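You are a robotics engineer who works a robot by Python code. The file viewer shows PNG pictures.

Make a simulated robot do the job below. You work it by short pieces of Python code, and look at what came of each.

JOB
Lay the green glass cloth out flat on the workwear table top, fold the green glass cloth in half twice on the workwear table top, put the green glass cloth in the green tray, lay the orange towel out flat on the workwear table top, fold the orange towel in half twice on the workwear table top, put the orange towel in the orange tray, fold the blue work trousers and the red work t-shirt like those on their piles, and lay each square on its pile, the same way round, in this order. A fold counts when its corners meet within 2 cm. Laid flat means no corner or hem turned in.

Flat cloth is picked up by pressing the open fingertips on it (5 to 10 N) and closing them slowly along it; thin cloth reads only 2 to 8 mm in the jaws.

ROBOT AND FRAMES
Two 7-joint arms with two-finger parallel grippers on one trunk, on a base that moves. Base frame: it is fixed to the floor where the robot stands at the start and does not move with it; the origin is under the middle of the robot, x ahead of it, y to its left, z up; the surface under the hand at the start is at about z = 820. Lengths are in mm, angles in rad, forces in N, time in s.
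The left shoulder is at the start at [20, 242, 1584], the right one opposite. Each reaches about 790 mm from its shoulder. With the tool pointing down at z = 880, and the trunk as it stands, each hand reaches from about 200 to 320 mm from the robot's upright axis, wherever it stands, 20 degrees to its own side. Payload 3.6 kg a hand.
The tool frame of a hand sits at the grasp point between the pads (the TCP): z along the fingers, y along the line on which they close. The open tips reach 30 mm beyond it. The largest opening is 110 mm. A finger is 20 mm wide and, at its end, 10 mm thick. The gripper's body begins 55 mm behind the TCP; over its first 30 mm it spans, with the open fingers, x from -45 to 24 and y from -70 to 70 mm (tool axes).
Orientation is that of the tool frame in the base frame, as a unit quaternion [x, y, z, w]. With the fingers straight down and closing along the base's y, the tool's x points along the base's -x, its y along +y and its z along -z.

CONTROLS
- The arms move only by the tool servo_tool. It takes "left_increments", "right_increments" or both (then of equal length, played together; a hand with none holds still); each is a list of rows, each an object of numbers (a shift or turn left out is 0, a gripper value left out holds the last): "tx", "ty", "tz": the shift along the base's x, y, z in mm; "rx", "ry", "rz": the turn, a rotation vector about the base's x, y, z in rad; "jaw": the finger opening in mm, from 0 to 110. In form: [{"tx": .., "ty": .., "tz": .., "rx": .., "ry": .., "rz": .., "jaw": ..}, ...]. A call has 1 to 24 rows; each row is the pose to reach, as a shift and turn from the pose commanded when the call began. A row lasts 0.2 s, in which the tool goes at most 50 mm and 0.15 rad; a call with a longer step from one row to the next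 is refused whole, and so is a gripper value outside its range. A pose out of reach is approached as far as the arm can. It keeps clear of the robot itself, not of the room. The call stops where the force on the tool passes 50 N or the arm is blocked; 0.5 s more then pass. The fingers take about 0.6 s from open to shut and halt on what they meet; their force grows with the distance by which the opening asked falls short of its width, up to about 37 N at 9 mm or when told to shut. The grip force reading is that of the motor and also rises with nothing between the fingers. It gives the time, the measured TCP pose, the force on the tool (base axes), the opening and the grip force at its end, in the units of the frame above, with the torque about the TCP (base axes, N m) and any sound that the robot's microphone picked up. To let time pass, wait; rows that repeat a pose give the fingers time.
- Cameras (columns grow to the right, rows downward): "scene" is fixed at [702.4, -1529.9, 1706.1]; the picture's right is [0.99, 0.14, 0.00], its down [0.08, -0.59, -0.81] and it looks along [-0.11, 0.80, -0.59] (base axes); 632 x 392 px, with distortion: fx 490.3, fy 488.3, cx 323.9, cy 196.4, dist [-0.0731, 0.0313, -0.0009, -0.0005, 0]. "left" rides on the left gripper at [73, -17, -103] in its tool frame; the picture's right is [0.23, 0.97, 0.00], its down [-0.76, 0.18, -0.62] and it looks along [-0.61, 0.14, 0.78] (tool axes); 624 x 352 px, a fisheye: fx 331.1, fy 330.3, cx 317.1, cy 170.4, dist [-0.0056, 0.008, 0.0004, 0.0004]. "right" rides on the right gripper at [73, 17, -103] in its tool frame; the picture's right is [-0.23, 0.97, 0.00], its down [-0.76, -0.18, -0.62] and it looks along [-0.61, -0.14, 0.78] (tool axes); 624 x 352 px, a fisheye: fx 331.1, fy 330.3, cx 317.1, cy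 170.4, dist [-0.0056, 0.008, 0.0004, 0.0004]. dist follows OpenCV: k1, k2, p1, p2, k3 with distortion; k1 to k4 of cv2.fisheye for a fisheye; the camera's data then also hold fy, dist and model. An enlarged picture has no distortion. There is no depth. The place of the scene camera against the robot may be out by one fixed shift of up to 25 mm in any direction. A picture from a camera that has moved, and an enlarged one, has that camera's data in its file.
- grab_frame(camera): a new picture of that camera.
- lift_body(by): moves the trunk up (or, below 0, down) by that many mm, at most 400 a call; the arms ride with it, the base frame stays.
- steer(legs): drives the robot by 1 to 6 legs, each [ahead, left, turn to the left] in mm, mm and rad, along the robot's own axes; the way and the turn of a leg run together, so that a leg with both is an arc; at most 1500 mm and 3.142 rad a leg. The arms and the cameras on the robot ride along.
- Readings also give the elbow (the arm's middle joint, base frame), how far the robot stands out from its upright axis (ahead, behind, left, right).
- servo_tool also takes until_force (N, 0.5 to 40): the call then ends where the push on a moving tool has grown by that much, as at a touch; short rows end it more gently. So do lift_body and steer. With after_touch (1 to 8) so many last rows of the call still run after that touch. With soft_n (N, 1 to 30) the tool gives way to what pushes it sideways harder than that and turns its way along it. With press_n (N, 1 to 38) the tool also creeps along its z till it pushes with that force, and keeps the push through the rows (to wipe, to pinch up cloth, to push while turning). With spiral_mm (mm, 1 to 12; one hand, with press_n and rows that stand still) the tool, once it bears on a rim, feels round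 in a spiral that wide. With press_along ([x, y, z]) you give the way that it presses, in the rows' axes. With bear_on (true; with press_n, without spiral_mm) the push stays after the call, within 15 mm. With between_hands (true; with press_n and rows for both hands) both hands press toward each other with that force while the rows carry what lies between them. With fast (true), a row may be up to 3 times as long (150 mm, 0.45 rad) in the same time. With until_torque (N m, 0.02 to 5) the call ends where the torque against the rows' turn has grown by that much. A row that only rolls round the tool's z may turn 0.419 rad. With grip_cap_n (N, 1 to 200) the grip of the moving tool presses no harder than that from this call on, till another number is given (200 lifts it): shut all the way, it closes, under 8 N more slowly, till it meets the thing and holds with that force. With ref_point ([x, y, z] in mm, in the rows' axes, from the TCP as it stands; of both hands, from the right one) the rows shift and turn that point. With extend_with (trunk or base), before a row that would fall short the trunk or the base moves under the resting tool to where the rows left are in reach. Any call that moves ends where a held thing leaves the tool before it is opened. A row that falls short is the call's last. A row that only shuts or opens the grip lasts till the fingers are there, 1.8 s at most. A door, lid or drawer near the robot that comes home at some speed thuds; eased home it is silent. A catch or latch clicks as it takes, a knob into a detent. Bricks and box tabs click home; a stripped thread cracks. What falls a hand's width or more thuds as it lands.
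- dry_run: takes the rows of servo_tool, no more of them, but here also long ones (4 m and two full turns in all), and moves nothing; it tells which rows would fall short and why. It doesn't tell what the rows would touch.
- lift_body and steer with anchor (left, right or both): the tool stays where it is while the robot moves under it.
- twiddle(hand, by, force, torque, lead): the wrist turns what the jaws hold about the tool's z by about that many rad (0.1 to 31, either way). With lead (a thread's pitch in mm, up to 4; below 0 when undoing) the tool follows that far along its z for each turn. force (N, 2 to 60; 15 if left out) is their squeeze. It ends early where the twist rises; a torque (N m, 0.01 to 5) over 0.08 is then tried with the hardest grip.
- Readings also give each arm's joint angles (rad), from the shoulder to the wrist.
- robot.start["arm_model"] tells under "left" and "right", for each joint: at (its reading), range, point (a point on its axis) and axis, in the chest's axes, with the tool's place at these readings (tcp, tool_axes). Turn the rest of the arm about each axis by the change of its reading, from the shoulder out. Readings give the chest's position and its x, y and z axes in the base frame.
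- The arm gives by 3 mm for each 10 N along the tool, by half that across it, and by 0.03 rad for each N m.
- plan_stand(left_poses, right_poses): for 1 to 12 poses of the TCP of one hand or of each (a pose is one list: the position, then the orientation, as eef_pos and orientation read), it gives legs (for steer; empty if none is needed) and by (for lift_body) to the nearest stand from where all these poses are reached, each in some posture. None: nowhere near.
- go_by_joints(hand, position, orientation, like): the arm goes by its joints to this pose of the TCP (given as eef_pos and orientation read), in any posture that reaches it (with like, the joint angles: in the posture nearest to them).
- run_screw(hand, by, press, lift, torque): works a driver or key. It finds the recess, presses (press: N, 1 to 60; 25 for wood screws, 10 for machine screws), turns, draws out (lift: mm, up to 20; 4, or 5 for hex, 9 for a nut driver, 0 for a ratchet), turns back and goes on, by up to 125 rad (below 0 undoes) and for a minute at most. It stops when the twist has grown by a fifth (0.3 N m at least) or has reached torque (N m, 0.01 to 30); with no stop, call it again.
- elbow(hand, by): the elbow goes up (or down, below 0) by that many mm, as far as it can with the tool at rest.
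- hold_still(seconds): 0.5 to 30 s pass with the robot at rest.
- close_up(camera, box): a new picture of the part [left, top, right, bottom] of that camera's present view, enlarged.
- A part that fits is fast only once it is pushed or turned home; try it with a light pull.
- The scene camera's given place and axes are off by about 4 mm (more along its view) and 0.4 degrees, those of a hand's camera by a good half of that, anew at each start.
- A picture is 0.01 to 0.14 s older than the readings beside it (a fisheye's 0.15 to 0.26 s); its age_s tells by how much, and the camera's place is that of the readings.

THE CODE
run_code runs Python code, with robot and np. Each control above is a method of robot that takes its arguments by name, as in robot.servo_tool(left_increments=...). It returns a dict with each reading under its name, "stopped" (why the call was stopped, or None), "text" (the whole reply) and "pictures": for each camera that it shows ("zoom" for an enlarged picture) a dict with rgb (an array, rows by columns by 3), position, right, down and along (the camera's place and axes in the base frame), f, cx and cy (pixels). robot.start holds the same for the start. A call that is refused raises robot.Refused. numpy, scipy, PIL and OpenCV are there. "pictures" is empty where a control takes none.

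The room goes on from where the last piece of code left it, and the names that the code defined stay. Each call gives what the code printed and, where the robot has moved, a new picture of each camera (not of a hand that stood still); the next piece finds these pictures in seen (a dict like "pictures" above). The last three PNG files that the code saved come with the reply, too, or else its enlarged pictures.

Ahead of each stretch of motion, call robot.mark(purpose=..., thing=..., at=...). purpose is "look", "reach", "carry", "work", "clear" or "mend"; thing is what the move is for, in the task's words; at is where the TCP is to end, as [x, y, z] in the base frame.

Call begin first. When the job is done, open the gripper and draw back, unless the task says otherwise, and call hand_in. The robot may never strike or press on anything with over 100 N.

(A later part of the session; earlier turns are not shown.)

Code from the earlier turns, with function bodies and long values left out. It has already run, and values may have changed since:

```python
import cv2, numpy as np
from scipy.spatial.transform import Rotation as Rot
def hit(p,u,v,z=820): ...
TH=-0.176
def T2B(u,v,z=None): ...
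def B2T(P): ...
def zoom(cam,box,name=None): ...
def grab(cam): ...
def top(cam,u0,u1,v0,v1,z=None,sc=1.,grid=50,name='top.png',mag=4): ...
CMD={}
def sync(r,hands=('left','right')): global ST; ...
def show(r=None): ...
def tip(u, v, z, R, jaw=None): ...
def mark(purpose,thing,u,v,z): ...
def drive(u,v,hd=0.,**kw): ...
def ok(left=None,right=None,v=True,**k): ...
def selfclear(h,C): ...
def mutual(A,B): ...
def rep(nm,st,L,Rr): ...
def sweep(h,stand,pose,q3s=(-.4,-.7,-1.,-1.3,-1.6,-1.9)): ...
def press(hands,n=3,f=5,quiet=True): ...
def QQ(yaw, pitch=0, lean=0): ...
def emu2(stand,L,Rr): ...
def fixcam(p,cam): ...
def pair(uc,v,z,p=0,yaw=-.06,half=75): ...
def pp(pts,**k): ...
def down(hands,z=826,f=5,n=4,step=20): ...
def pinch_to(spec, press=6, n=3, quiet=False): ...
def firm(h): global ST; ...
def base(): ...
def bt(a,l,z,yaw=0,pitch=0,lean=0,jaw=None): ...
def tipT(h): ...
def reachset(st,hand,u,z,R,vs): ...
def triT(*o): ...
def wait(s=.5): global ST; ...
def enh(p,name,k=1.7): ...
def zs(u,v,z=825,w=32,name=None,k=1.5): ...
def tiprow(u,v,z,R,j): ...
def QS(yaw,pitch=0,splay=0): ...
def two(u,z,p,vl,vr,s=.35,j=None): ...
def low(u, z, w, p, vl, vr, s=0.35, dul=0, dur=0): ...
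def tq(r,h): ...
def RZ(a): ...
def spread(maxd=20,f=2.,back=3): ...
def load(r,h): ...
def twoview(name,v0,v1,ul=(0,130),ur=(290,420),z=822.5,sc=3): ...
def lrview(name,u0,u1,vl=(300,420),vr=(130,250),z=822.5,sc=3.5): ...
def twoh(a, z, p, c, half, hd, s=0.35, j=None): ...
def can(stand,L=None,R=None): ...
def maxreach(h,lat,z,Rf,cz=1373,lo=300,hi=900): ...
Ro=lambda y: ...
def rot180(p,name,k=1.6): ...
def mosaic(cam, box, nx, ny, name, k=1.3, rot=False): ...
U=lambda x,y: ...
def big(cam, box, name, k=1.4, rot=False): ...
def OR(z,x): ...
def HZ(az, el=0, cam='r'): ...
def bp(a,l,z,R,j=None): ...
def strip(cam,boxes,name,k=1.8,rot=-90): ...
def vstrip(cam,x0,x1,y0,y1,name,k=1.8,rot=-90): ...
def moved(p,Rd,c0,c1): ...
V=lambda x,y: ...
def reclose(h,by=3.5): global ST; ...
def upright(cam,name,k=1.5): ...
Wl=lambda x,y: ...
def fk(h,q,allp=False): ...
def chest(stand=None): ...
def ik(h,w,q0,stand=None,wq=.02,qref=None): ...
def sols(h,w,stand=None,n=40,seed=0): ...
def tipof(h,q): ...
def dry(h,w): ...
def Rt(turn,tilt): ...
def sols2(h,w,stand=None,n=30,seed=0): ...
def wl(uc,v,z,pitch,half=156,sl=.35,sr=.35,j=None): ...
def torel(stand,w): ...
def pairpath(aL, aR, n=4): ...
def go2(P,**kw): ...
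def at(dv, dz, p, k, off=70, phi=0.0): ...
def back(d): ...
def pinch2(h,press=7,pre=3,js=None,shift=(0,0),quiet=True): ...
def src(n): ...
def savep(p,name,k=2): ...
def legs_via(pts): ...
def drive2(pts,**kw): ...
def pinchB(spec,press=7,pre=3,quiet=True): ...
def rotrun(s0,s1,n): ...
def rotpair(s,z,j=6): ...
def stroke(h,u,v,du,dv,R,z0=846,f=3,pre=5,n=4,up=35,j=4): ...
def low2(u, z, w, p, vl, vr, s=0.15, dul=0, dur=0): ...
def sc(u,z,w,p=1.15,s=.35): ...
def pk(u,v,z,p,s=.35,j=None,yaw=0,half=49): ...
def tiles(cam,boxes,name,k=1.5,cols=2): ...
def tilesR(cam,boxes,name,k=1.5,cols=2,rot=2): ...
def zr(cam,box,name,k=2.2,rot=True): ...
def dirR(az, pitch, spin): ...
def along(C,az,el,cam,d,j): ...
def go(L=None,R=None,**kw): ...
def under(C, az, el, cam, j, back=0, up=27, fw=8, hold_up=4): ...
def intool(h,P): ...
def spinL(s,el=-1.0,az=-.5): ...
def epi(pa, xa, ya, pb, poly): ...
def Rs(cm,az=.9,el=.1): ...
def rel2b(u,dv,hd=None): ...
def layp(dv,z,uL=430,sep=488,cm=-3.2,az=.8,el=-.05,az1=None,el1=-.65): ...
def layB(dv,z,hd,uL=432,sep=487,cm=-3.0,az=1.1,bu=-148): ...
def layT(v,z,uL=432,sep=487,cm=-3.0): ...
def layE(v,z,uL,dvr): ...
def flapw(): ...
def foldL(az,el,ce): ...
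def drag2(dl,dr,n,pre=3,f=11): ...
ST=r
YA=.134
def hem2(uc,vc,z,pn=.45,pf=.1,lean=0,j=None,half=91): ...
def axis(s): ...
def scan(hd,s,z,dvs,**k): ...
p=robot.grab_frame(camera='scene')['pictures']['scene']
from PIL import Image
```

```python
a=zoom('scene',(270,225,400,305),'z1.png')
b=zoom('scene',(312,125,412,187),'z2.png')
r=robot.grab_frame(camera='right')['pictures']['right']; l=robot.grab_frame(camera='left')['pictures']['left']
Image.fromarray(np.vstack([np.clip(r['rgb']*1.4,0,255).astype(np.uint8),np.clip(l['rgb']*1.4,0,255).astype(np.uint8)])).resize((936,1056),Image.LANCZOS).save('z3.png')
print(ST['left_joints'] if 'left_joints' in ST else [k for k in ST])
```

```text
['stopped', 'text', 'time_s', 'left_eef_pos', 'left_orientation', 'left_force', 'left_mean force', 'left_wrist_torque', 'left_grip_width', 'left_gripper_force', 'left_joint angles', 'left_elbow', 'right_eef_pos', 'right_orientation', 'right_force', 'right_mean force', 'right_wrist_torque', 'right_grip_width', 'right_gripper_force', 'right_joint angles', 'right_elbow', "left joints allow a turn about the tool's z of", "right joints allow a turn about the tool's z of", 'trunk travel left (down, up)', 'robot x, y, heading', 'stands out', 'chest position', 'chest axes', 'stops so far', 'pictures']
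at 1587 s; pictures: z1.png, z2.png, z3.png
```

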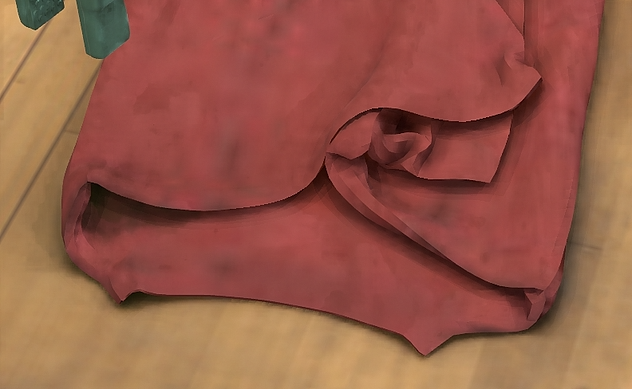

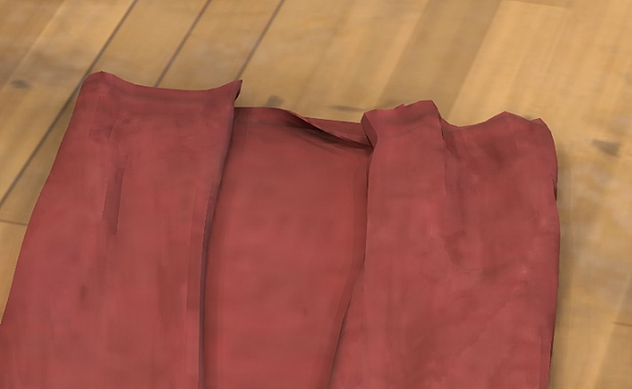

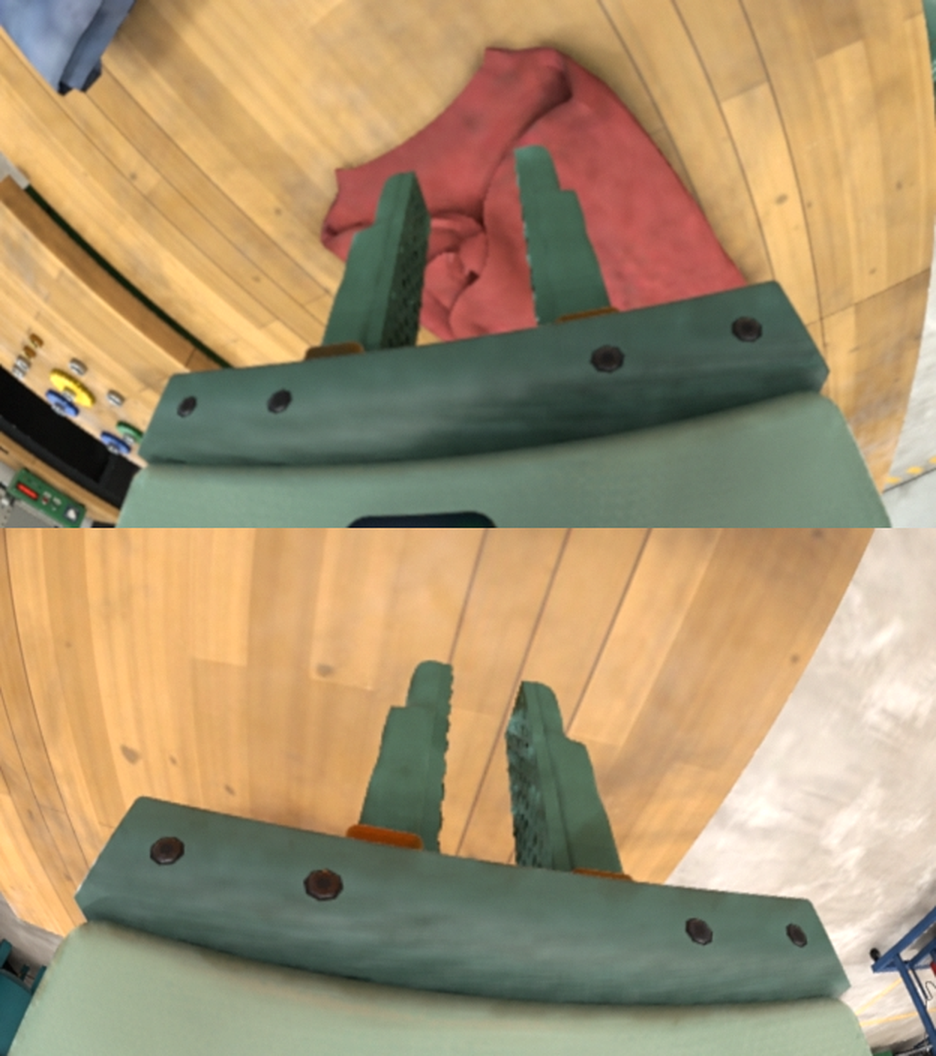

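```python
QN7=np.array([.7,.5,-.7,1.3,.9,-1.6,1.0])
def chk(stand,pair,q=None,lab=''):
    q=q or {}; out={}; C={}
    for h,w in zip(('left','right'),pair):
        x,e1,e2=ik(h,w,q.get(h,QN7),stand,wq=.003,qref=q.get(h,QN7)); out[h]=x
        print(lab,h[0],np.round(x,2),round(e1,1),round(e2,3),end=' | ')
    print(); return out
def hem3(s,z,pn=.45,pf=.35,lean=0,j=None,du=0):
    u,v=axis(s); return hem2(u+du,v,z,pn,pf,lean,j)
for st0 in [(-165,-30,.42),(-165,-30,.5),(-150,-30,.42),(-150,-50,.5)]:
    print(st0)
    q=chk((*st0,1378),hem3(8,830,.45,.35,-.15),lab='pinch')
    q=chk((*st0,1378),hem3(130,990,.6,.35,-.15,du=15),q,lab='up   ')
for st1 in [(-140,-720,.5),(-140,-700,.42),(-140,-740,.55)]:
    print(st1)
    q=chk((*st1,1378),hem3(520,990,.5,.5,.1),lab='late ')
    q=chk((*st1,1378),hem3(680,862,.55,.5,.3),q,lab='end  ')
```

```text
(-165, -30, 0.42)
pinch l [ 0.34  0.03 -1.1   1.31  0.42 -1.21  1.19] 0.0 0.0 | pinch r [ 0.88 -0.21 -0.99  0.2   0.58 -1.07  1.23] 0.4 0.001 | 
up    l [ 0.3  -0.3  -1.08  1.49  0.28 -1.66  1.37] 0.0 0.0 | up    r [ 1.21 -0.11 -0.54  0.04  0.63 -1.56  1.  ] 66.6 0.304 | 
(-165, -30, 0.5)
pinch l [ 0.37 -0.03 -1.13  1.24  0.43 -1.18  1.13] 0.0 0.0 | pinch r [ 0.73  0.01 -0.9   0.64  0.57 -1.33  1.39] 0.0 0.0 | 
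up    l [ 0.31 -0.35 -1.12  1.43  0.28 -1.62  1.33] 0.0 0.0 | up    r [ 0.58  0.46 -0.62  1.57  1.03 -2.09  1.55] 0.0 0.0 | 
(-150, -30, 0.42)
pinch l [ 0.31  0.06 -1.1   1.37  0.41 -1.23  1.21] 0.0 0.0 | pinch r [ 0.77 -0.1  -0.95  0.52  0.55 -1.27  1.36] 0.0 0.0 | 
up    l [ 0.26 -0.28 -1.09  1.55  0.26 -1.69  1.38] 0.0 0.0 | up    r [ 0.58  0.34 -0.62  1.54  0.96 -2.11  1.5 ] 0.0 0.0 | 
(-150, -50, 0.5)
pinch l [ 0.34  0.04 -1.12  1.33  0.45 -1.2   1.12] 0.0 0.0 | pinch r [ 0.75 -0.05 -0.92  0.58  0.55 -1.32  1.42] 0.0 0.0 | 
up    l [ 0.27 -0.28 -1.1   1.55  0.3  -1.66  1.31] 0.0 0.0 | up    r [ 0.55  0.37 -0.58  1.58  0.98 -2.16  1.57] 0.0 0.0 | 
(-140, -720, 0.5)
late  l [ 0.61  0.22 -0.93  1.63  0.81 -1.75  1.09] 0.0 0.0 | late  r [ 1.17 -0.31 -1.11  0.19  0.81 -1.04  1.35] 11.0 0.038 | 
end   l [ 0.6  -0.29 -1.35  0.84  0.29 -1.39  1.33] 0.0 0.0 | end   r [ 0.95 -0.08 -0.84  0.04  0.89 -0.53  0.71] 23.0 0.046 | 
(-140, -700, 0.42)
late  l [ 0.56  0.25 -0.91  1.71  0.8  -1.82  1.18] 0.0 0.0 | late  r [ 1.16 -0.35 -1.13  0.19  0.82 -1.02  1.31] 12.7 0.043 | 
end   l [ 0.58 -0.26 -1.33  0.89  0.3  -1.46  1.41] 0.0 0.0 | end   r [ 0.95 -0.11 -0.88  0.04  0.96 -0.52  0.63] 17.2 0.034 | 
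(-140, -740, 0.55)
late  l [ 0.64  0.2  -0.94  1.57  0.82 -1.69  1.01] 0.0 0.0 | late  r [ 1.18 -0.28 -1.16  0.19  0.86 -1.04  1.39] 13.9 0.048 | 
end   l [ 0.61 -0.29 -1.35  0.83  0.29 -1.34  1.27] 0.0 0.0 | end   r [ 0.95 -0.06 -0.91  0.04  0.92 -0.53  0.79] 23.2 0.047 |
at 1587 s; pictures: none, as the robot has not moved
```

```python
def caps7(h,q):
    P,R_,pts=fk(h,q,True); M=R_.as_matrix(); sg=-1 if h=='left' else 1
    f=lambda *x:P+M@np.array(x,float)
    return dict(up=(pts[1],pts[3],52),fore=(pts[3],pts[5],44),wr=(pts[5],f(0,0,-120),46),body=(f(-10,-42,-82),f(-10,42,-82),38),fin=(f(0,0,-50),f(0,0,15),20),cam=(f(76,sg*17,-108),f(80,sg*17,-112),24))
def chk(stand,pair,q=None,lab='',v=True):
    q=q or {}; out={}; C={}; s=lab+' '; good=True
    for h,w in zip(('left','right'),pair):
        best=None
        for q0 in ([q[h]] if h in q else [])+[QN7,np.array([1.,.8,-1.1,1.3,1.1,-1.5,1.])]:
            x,e1,e2=ik(h,w,q0,stand,wq=.003,qref=np.r_[q0[0],max(q0[1],.4),q0[2:]])
            if best is None or e1+100*e2<best[1]+100*best[2]-.5: best=(x,e1,e2)
        x,e1,e2=best; out[h]=x; C[h]=caps7(h,x); good&=e1<2
        s+=f'{h[0]} {np.round(x,2)} e{e1:.0f} sc{selfclear(h,C[h]):.0f} | '
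    if v: print(s,'mut',round(mutual(C['left'],C['right'])))
    return out
for st0 in [(-150,20,.45),(-160,40,.4)]:
    print(st0)
    q=chk((*st0,1378),hem3(8,830,.45,.35,-.15),lab='pinch')
    for s in(100,200,270,340):
        q=chk((*st0,1378),hem3(s,825+s,.6,.35,-.25),q,lab=str(s))
for st1 in [(-140,-660,.5),(-140,-620,.5),(-140,-640,.42)]:
    print(st1); q=None
    for s in(340,420,500,590):
        q=chk((*st1,1378),hem3(s,845+680-s,.5,.6,.3),q,lab=str(s))
    q=chk((*st1,1378),hem3(680,862,.55,.55,.3),q,lab='end')
```

```text
(-150, 20, 0.45)
pinch l [ 0.32 -0.07 -1.18  1.26  0.35 -1.23  1.27] e0 sc14 | r [ 0.6   0.13 -0.87  0.94  0.58 -1.46  1.41] e0 sc50 |  mut 36
100 l [ 0.28 -0.21 -1.24  1.41  0.21 -1.38  1.47] e0 sc-40 | r [ 0.51  0.41 -0.76  1.49  0.85 -1.97  1.54] e0 sc45 |  mut 48
200 l [ 0.71 -0.39 -1.57  1.41  0.64 -1.61  1.95] e16 sc-8 | r [ 0.47  0.72 -0.57  1.86  1.24 -2.25  1.61] e0 sc35 |  mut 38
270 l [ 0.86 -0.39 -1.57  1.52  0.73 -1.5   1.98] e60 sc9 | r [ 0.47  0.97 -0.44  1.98  1.51 -2.3   1.61] e0 sc31 |  mut 66
340 l [ 1.12 -0.39 -1.57  1.58  0.87 -1.29  2.02] e109 sc35 | r [ 0.44  1.2  -0.26  2.    1.72 -2.26  1.49] e0 sc26 |  mut 90
(-160, 40, 0.4)
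pinch l [ 0.33 -0.11 -1.17  1.21  0.32 -1.23  1.33] e0 sc12 | r [ 0.63  0.12 -0.88  0.89  0.58 -1.41  1.34] e0 sc50 |  mut 36
100 l [ 0.3  -0.25 -1.24  1.34  0.19 -1.38  1.53] e0 sc-38 | r [ 0.56  0.41 -0.79  1.44  0.85 -1.91  1.47] e0 sc45 |  mut 45
200 l [ 0.74 -0.39 -1.57  1.37  0.64 -1.55  1.98] e23 sc2 | r [ 0.53  0.72 -0.61  1.79  1.21 -2.17  1.51] e0 sc35 |  mut 38
270 l [ 0.91 -0.39 -1.57  1.48  0.74 -1.44  2.  ] e66 sc21 | r [ 0.54  0.94 -0.49  1.9   1.46 -2.23  1.49] e0 sc30 |  mut 67
340 l [ 1.16 -0.39 -1.57  1.53  0.88 -1.24  2.03] e116 sc46 | r [ 0.56  1.15 -0.35  1.9   1.67 -2.23  1.38] e0 sc24 |  mut 93
(-140, -660, 0.5)
340 l [ 1.04  0.49 -0.91  1.88  1.46 -2.28  1.32] e0 sc20 | r [ 1.52 -0.39 -1.57  0.3   1.38 -1.11  1.59] e21 sc50 |  mut 11
420 l [ 0.92  0.33 -1.08  1.84  1.21 -2.2   1.42] e0 sc30 | r [ 1.41 -0.1  -1.65  0.72  1.27 -1.16  1.83] e0 sc50 |  mut 24
500 l [ 0.84  0.16 -1.26  1.66  0.96 -2.03  1.47] e0 sc41 | r [ 1.29  0.17 -1.71  1.06  1.06 -1.08  1.98] e0 sc50 |  mut 24
590 l [ 0.78 -0.1  -1.46  1.27  0.73 -1.76  1.51] e0 sc49 | r [ 1.13  0.36 -1.75  1.15  0.82 -0.89  2.03] e0 sc50 |  mut 24
end l [ 0.66 -0.39 -1.57  0.76  0.43 -1.38  1.48] e9 sc10 | r [ 1.02  0.49 -1.81  1.07  0.72 -0.61  1.92] e0 sc50 |  mut 36
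(-140, -620, 0.5)
340 l [ 1.1   0.44 -1.02  1.91  1.52 -2.34  1.49] e0 sc24 | r [ 1.39 -0.39 -0.78  0.38  0.7  -1.35  1.54] e0 sc50 |  mut 24
420 l [ 0.98  0.27 -1.19  1.84  1.27 -2.25  1.57] e0 sc34 | r [ 1.06 -0.01 -0.95  1.04  0.79 -1.53  1.73] e0 sc50 |  mut 24
500 l [ 0.9   0.08 -1.38  1.62  1.02 -2.07  1.61] e0 sc43 | r [ 0.9   0.24 -1.04  1.26  0.77 -1.38  1.75] e0 sc50 |  mut 24
590 l [ 0.82 -0.2  -1.57  1.18  0.79 -1.76  1.6 ] e0 sc50 | r [ 0.75  0.45 -1.1   1.29  0.65 -1.09  1.69] e0 sc50 |  mut 24
end l [ 0.62 -0.39 -1.57  0.83  0.39 -1.38  1.5 ] e24 sc1 | r [ 0.66  0.58 -1.15  1.18  0.67 -0.77  1.51] e0 sc50 |  mut 42
(-140, -640, 0.42)
340 l [ 1.08  0.59 -0.99  1.98  1.54 -2.31  1.49] e0 sc25 | r [ 1.52 -0.39 -1.57  0.39  1.36 -1.11  1.61] e22 sc50 |  mut 10
420 l [ 0.96  0.41 -1.15  1.92  1.29 -2.25  1.6 ] e0 sc34 | r [ 1.4  -0.16 -1.65  0.7   1.28 -1.13  1.77] e0 sc50 |  mut 24
500 l [ 0.87  0.21 -1.32  1.72  1.04 -2.1   1.64] e0 sc43 | r [ 1.28  0.12 -1.7   1.03  1.07 -1.06  1.92] e0 sc50 |  mut 24
590 l [ 0.81 -0.07 -1.51  1.31  0.81 -1.82  1.64] e0 sc49 | r [ 1.13  0.31 -1.75  1.1   0.83 -0.86  1.94] e0 sc50 |  mut 24
end l [ 0.66 -0.39 -1.57  0.75  0.46 -1.43  1.56] e8 sc11 | r [ 1.02  0.43 -1.81  1.01  0.78 -0.57  1.79] e0 sc50 |  mut 35
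at 1587 s; pictures: none, as the robot has not moved
```

```python
def carry_from(stand,w):
    # pose w as seen from 'stand', put at the present stand
    A=Rot.from_rotvec([0,0,TH+stand[2]]); c0=T2B(stand[0],stand[1],0); b=ST['robot x, y, heading']; A1=Rot.from_rotvec([0,0,b[2]]); c1=np.array([b[0],b[1],0]); D=A1*A.inv()
    return (D.apply(w[0]-c0)+c1,D*w[1],w[2])
S0=(-150,-20,.45)
hl,hr=hem2(294,85,935,.45,.35,-.15,46)
q=chk((*S0,1378),(hl,hr))
wL=carry_from(S0,hl); wR=carry_from(S0,hr)
print(B2T(wL[0]),B2T(wR[0]))
mark('reach','red work t-shirt',203,66,860)
r=robot.go_by_joints(hand='left',position=[float(x) for x in wL[0]],orientation=[float(x) for x in wL[1].as_quat()],like=[float(x) for x in [.45,.3,-1.05,1.55,.7,-1.6,1.3]])
sync(r); show(r); print(np.round(r['left_joint angles'],2))
print(ok(None,[wR]))
```

```text
l [ 0.35  0.07 -1.06  1.71  0.63 -1.67  1.32] e0 sc40 | r [ 0.68  0.06 -0.77  1.14  0.72 -1.88  1.54] e0 sc47 |  mut 36
[ 201.99 -268.36  961.71] [ 385.33 -291.22  962.86]
L T [ 202.2 -269.3  962.6] ypr [-0.05  0.44 -0.17] F [0.7 0.5 0.7] w 18.8 gf 0.1 elb [ -51.   -6. 1091.]
R T [ 296.1 -640.6 1029. ] ypr [ 1.21  0.03 -0.09] F [-0.1 -0.6  0.2] w 30.0 gf 0.0 elb [  18. -768. 1235.]
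base [-151.4 -273.1] 0.191 chest z 1377.9 t 1590.5 stopped None
  > stops so far: 1
[ 0.38  0.09 -1.09  1.74  0.64 -1.68  1.36]
True
at 1590 s; pictures: scene, left
```

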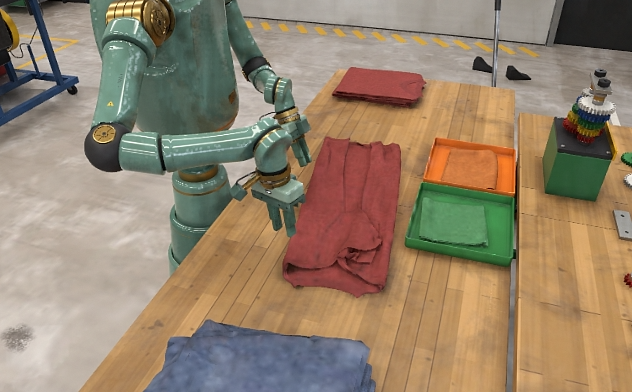

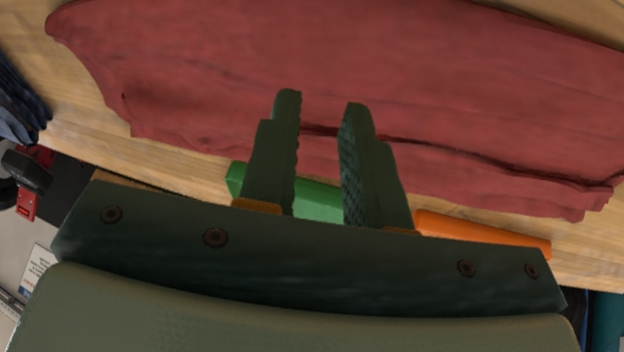

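```python
mark('reach','red work t-shirt',384,90,860)
go([(CMD['left'][0],CMD['left'][1],46)],[wR],quiet=True)
drive(*S0)
wait(.5)
print(tipT('left'),tipT('right'))
l=grab('left'); r=grab('right')
a=zr('left',(200,0,440,150),'z1.png',1.6); b=zr('right',(200,0,440,150),'z2.png',1.6)
tl=top('scene',100,500,-100,200,z=826,sc=2.5,name='z3.png')
```

```text
L T [189.6  74.7 961.3] ypr [ 0.22  0.44 -0.17] F [0.9 0.1 0.1] w 45.8 gf 0.1 elb [-127.  260. 1090.]
R T [370.8  98.1 964.7] ypr [ 0.2   0.35 -0.16] F [-0.5 -0.1  0.3] w 45.8 gf 0.0 elb [ 158. -138. 1136.]
base [-151.4  -29.1] 0.467 chest z 1379.6 t 1595.7 stopped None
  > stops so far: 1
[203.    72.83 934.56] [381.64  95.71 936.98]
at 1596 s; pictures: scene, right, left, z1.png, z2.png, z3.png
```

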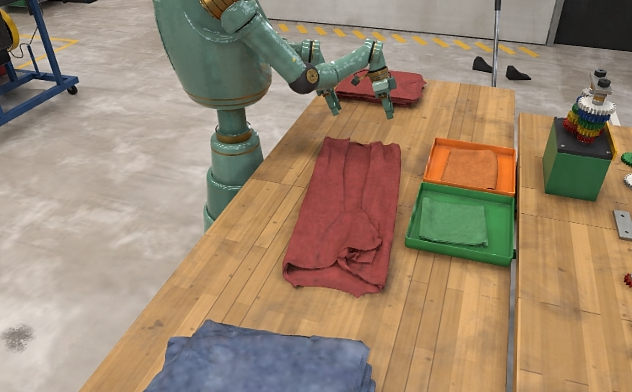

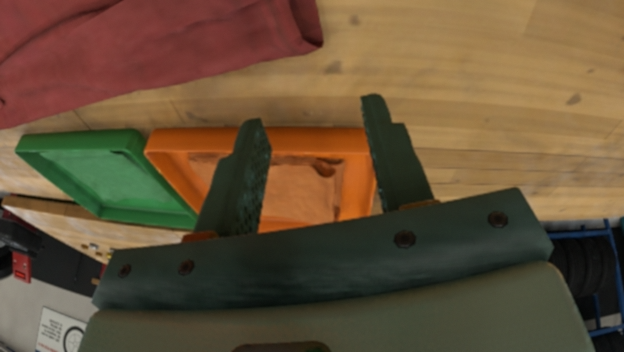

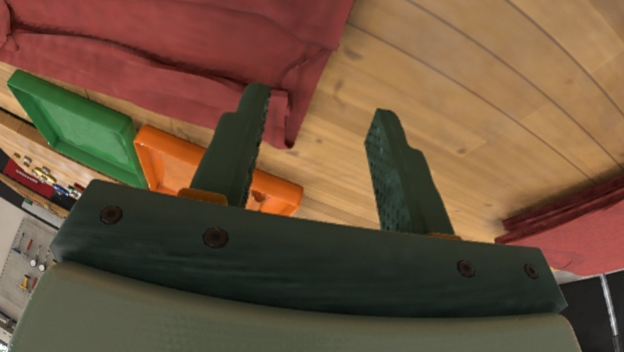

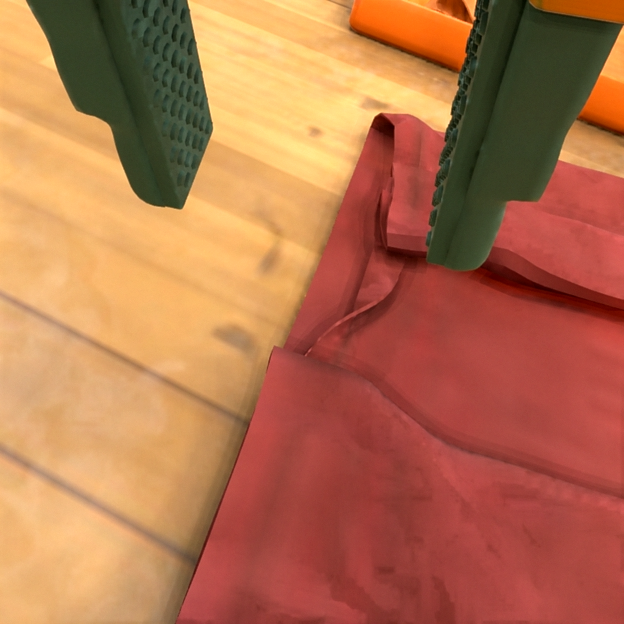

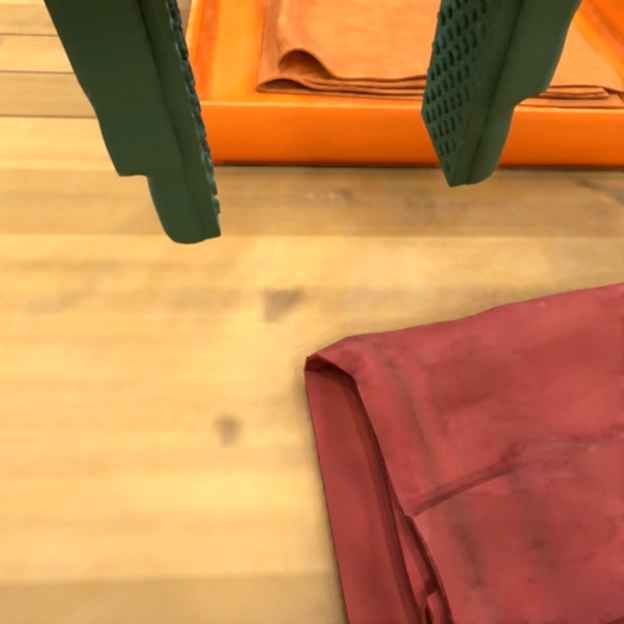

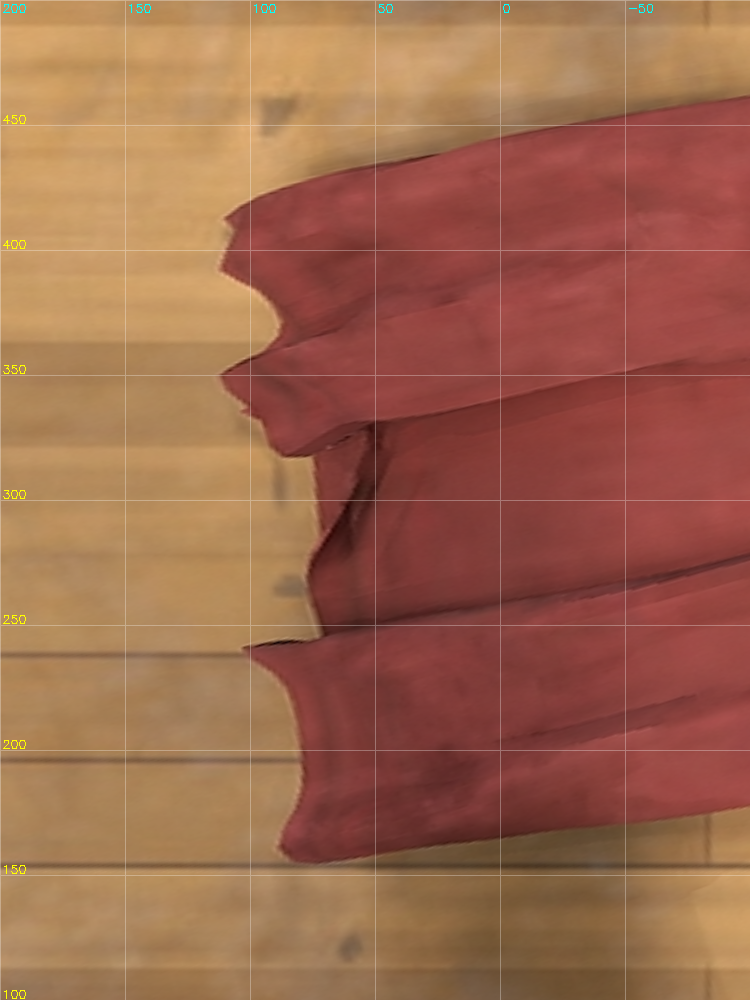

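```python
f=lambda p,x,y,z=822:B2T(hit(p,624-x,624-y,z)).round(0)
print('R corner',f(b,305,372),'hem',f(b,325,500),f(b,346,623))
print('R flap edge z835',f(b,356,382,835),f(b,385,455,835),f(b,410,515,830),f(b,452,623,835))
print('L corner',f(a,372,128),'hem',f(a,330,235),f(a,287,345),'near flap',f(a,274,347,830),f(a,230,480,826),f(a,177,623,826))
print('L back hem',f(a,305,355,824),f(a,350,315,828),f(a,403,268,826))
print(triT((a,624-388,624-118),(b,624-320,624-358)))
c=zr('left',(250,0,400,90),'z1.png',1.6); d=zr('right',(260,0,360,70),'z2.png',1.6)
tl=top('left',140,460,0,140,z=824,sc=3,name='z3.png')
```

```text
R corner [424.  91. 822.] hem [381.  88. 822.] [351.  85. 822.]
R flap edge z835 [410.  77. 835.] [386.  71. 835.] [372.  66. 830.] [345.  62. 835.]
L corner [423.  92. 822.] hem [330.  82. 822.] [268.  76. 822.] near flap [257.  78. 830.] [213.  71. 826.] [177.  66. 826.]
L back hem [265.  68. 824.] [287.  60. 828.] [325.  50. 826.]
(array([422.1,  86.4, 831.2]), array([0.8, 0.8]))
at 1596 s; pictures: z1.png, z2.png, z3.png
```

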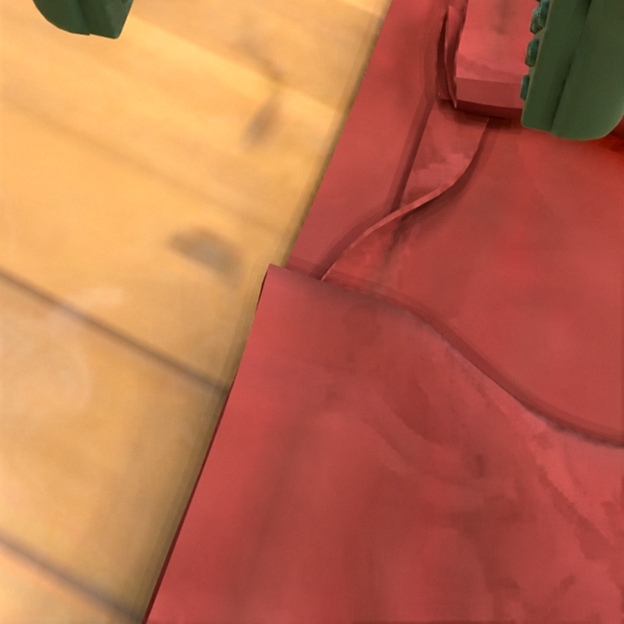

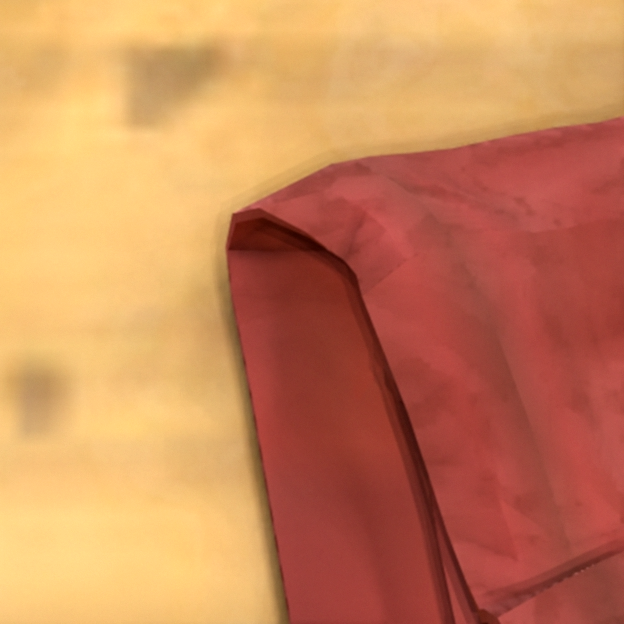

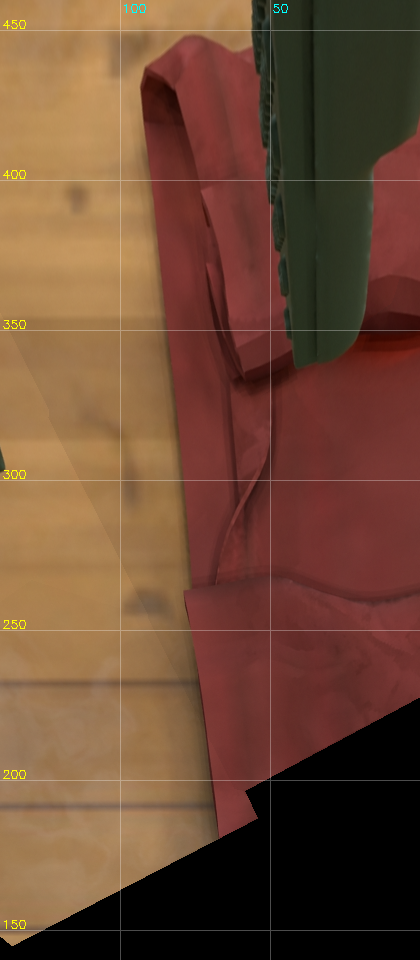

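```python
A_=Rot.from_rotvec([0,0,.11])
mark('reach','red work t-shirt',198,56,850)
RL=A_*QQ(0,.35,-.15); RR=A_*QQ(0,.38,-.14)
go([tip(198,60,870,RL,48),tip(199,57,833,RL,48)],[tip(391,76,870,RR,57),tip(392,72,834,RR,57)],hold=3)
c=zr('left',(230,30,420,170),'z1.png',1.6); d=zr('right',(230,30,420,170),'z2.png',1.6)
print(np.round(ST['left_joint angles'],2),np.round(ST['right_joint angles'],2))
```

```text
L T [189.9  58.2 862.9] ypr [ 0.17  0.35 -0.16] F [0.3 0.2 0.5] w 46.9 gf 0.1 elb [-114.  239. 1091.]
R T [381.3  75.6 862.3] ypr [ 0.17  0.38 -0.16] F [ 0.1 -0.5 -0.1] w 57.3 gf 0.1 elb [ 159. -136. 1138.]
base [-151.4  -29.2] 0.467 chest z 1378.3 t 1597.7 stopped None
  > left joints allow a turn about the tool's z of: [5.236, -0.873] | right joints allow a turn about the tool's z of: [1.92, -4.712] | stops so far: 1
[ 0.4   0.02 -1.16  1.35  0.57 -1.33  1.2 ] [ 0.66  0.04 -0.83  0.85  0.49 -1.44  1.44]
at 1598 s; pictures: scene, right, left, z1.png, z2.png
```

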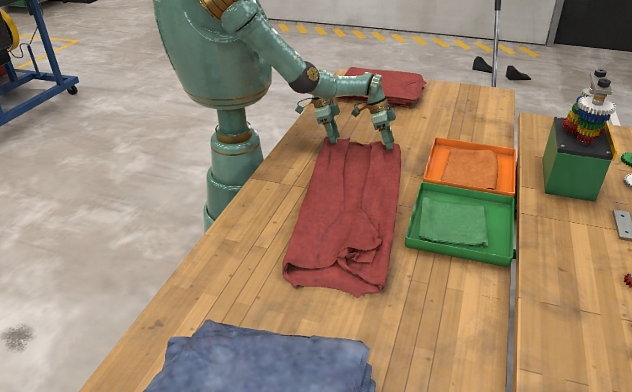

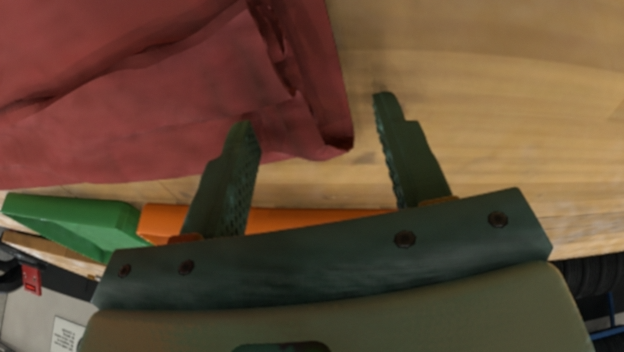

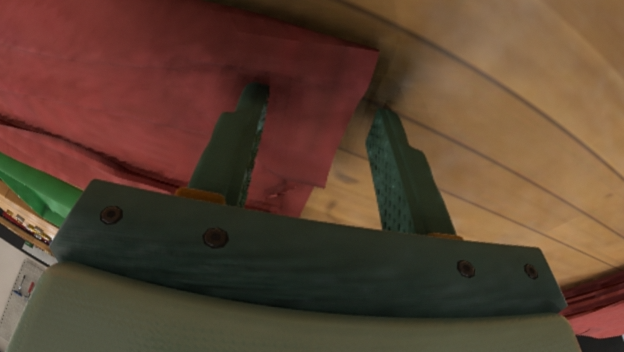

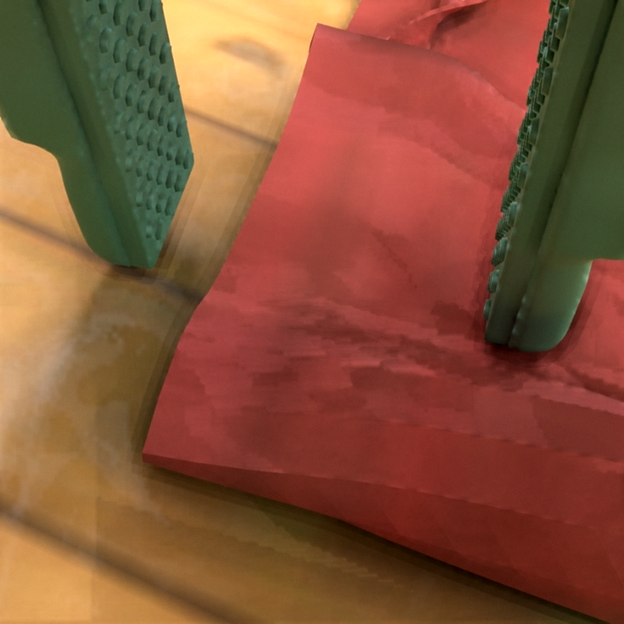

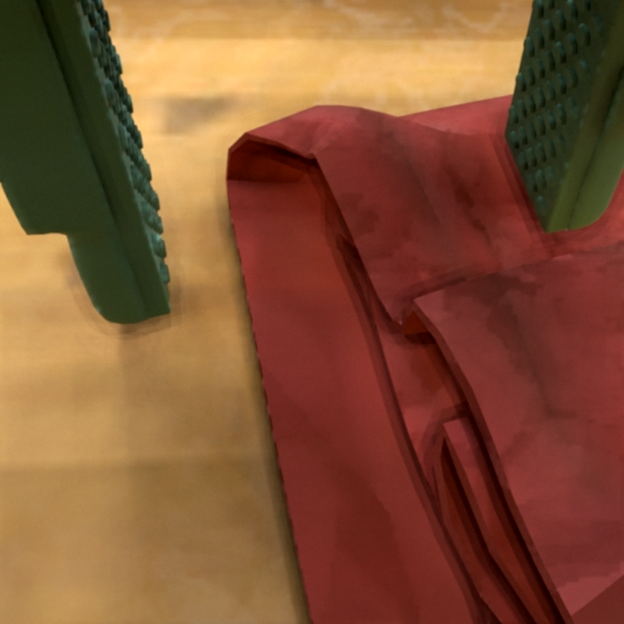

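```python
mark('work','red work t-shirt',198,40,850)
r=pinchB({'left':(2,-17),'right':(2,-20)},press=7)
wait(.5); show()
c=zr('left',(230,30,420,170),'z1.png',1.6); d=zr('right',(230,30,420,170),'z2.png',1.6)
e=zoom('scene',(312,115,412,177),'z3.png')
```

```text
left: Fz -5.4 y-load 1 tipz 827.84 roll -0.150 w 3.2 gf 23.3
right: Fz -4.7 y-load -11 tipz 827.10 roll -0.138 w 7.6 gf 3.8
L T [195.4  40.6 855.6] ypr [ 0.17  0.36 -0.16] F [0.4 0.3 6. ] w 3.2 gf 23.8 elb [-104.  223. 1093.]
R T [389.6  57.7 854.7] ypr [ 0.17  0.38 -0.15] F [0.3 1.6 5.3] w 7.6 gf 4.4 elb [ 159. -148. 1132.]
base [-151.4  -29.2] 0.467 chest z 1378.9 t 1600.3 stopped None
  > stops so far: 1
at 1600 s; pictures: scene, right, left, z1.png, z2.png, z3.png
```

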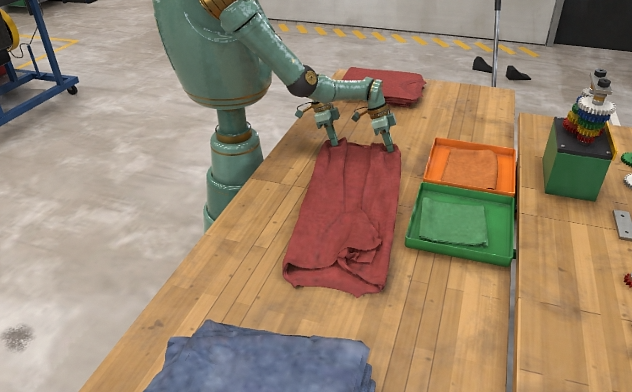

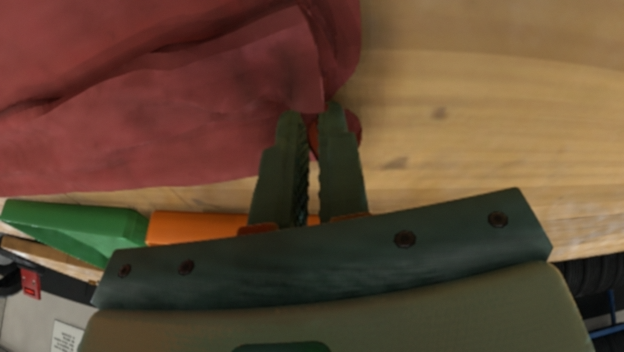

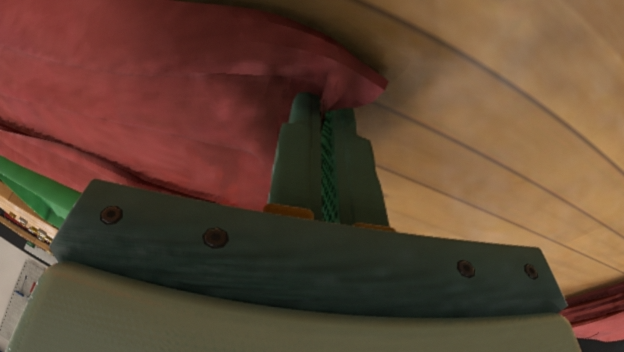

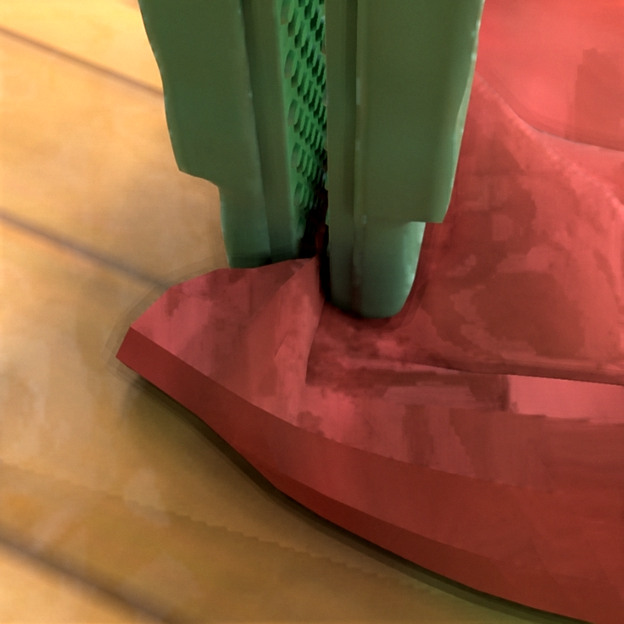

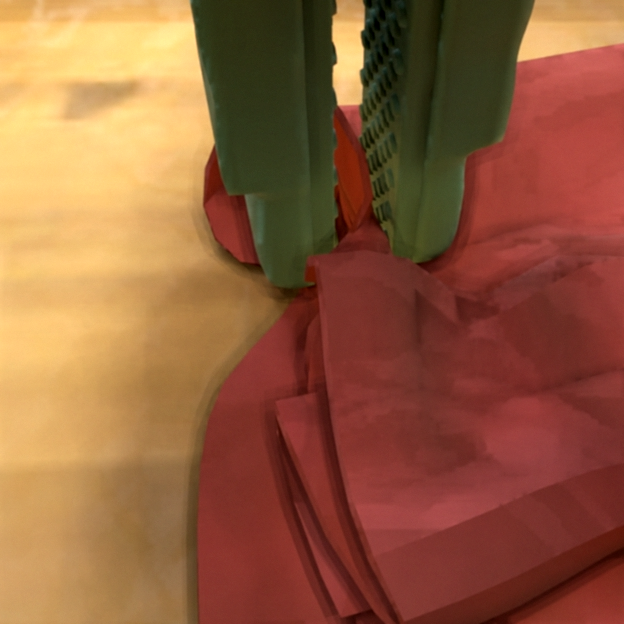

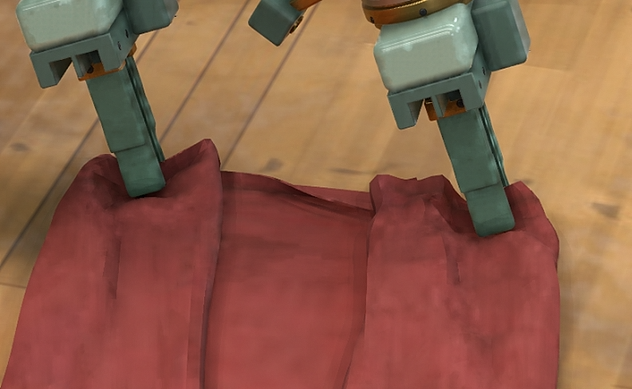

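```python
reclose('right')
tl_,tr_=tipT('left'),tipT('right'); print(tl_,tr_)
mark('work','red work t-shirt',292,-600,880)
def fp(ds,h,pn=.45,pf=.4,lean=-.1,j=None,du=0):
    d=np.array([.133*ds+du,-.991*ds,h]); A=Rot.from_rotvec([0,0,YA])
    return tip(*(tl_+d),A*QQ(0,pn,lean),j),tip(*(tr_+d),A*QQ(0,pf,lean),j)
go2([fp(18,28,.38),fp(48,62,.4)],hold=3,step=30)
c=zr('left',(200,0,450,190),'z1.png',1.8); d=zr('right',(200,0,450,190),'z2.png',1.8)
e=zoom('scene',(305,105,420,180),'z3.png')
```

```text
right 3.6 37.6
[206.32  37.65 827.83] [400.6   54.57 828.54]
L T [201.5  -9.2 913.3] ypr [ 0.17  0.39 -0.11] F [-0.4 -0.8  0.1] w 3.2 gf 23.9 elb [ -84.  196. 1103.]
R T [393.7   7.1 914.8] ypr [ 0.18  0.4  -0.11] F [0.4 0.5 0.4] w 3.7 gf 37.5 elb [ 159. -227. 1114.]
base [-151.4  -29.2] 0.467 chest z 1378.7 t 1604.4 stopped None
  > left joints allow a turn about the tool's z of: [5.236, 0.0] | right joints allow a turn about the tool's z of: [2.094, -4.887] | stops so far: 1
at 1604 s; pictures: scene, right, left, z1.png, z2.png, z3.png
```

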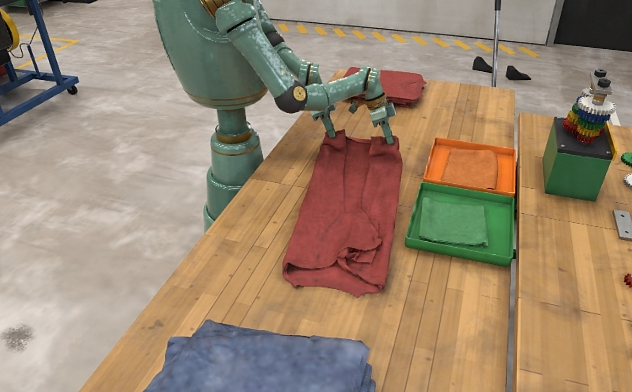

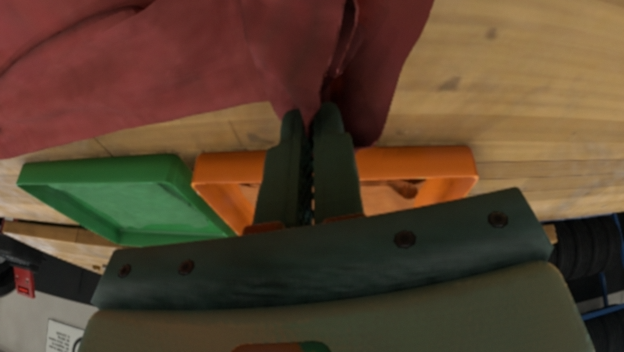

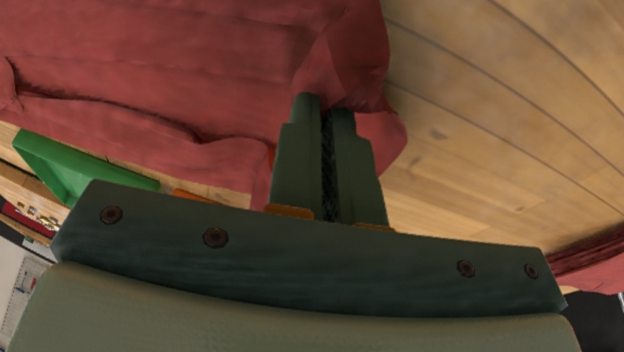

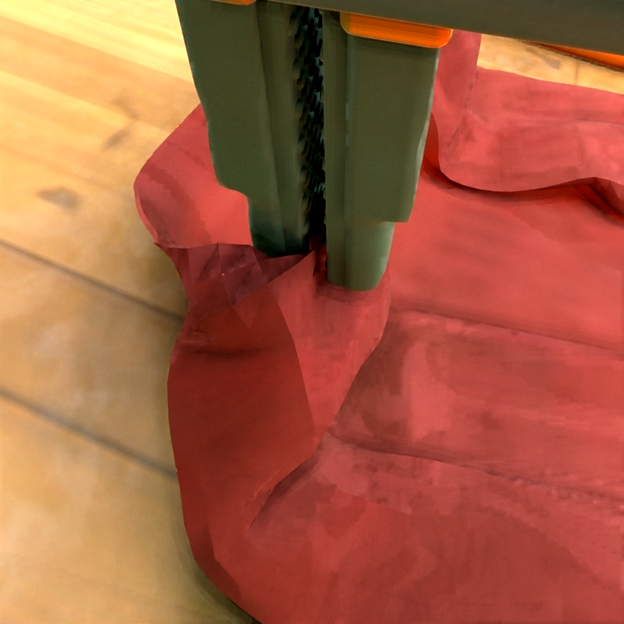

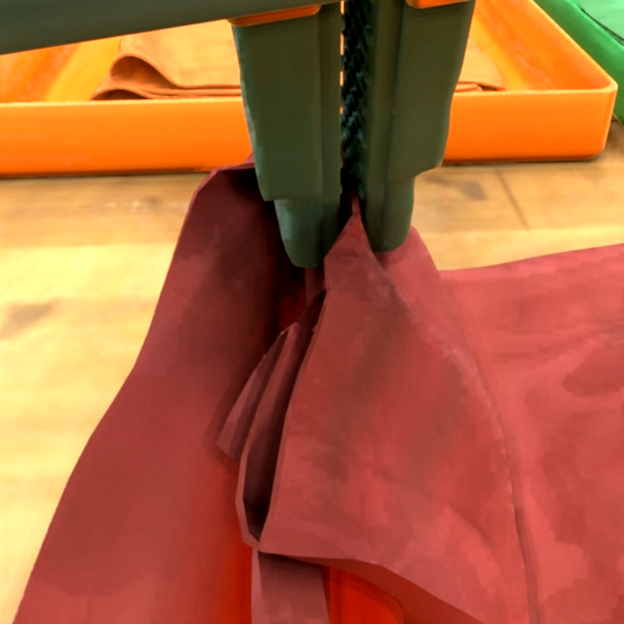

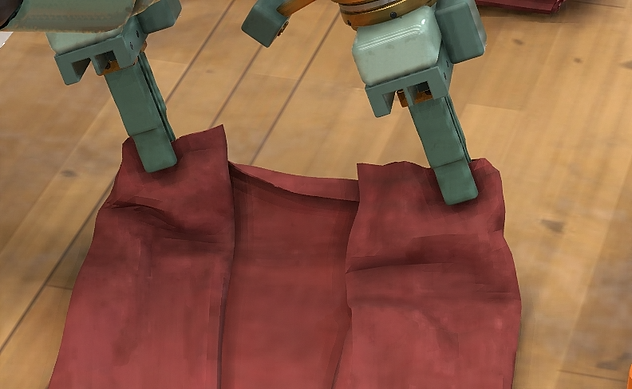

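```python
c=zr('left',(290,20,420,170),'z1.png',1.9); d=zr('right',(270,10,420,160),'z2.png',1.9)
l=grab('left'); r=grab('right')
Image.fromarray(np.vstack([np.clip(x['rgb'][:200,150:500][::-1,::-1]*1.9,0,255).astype(np.uint8) for x in(l,r)])).resize((1050,1200),Image.LANCZOS).save('z3.png')
```

```text
at 1604 s; pictures: z1.png, z2.png, z3.png
```

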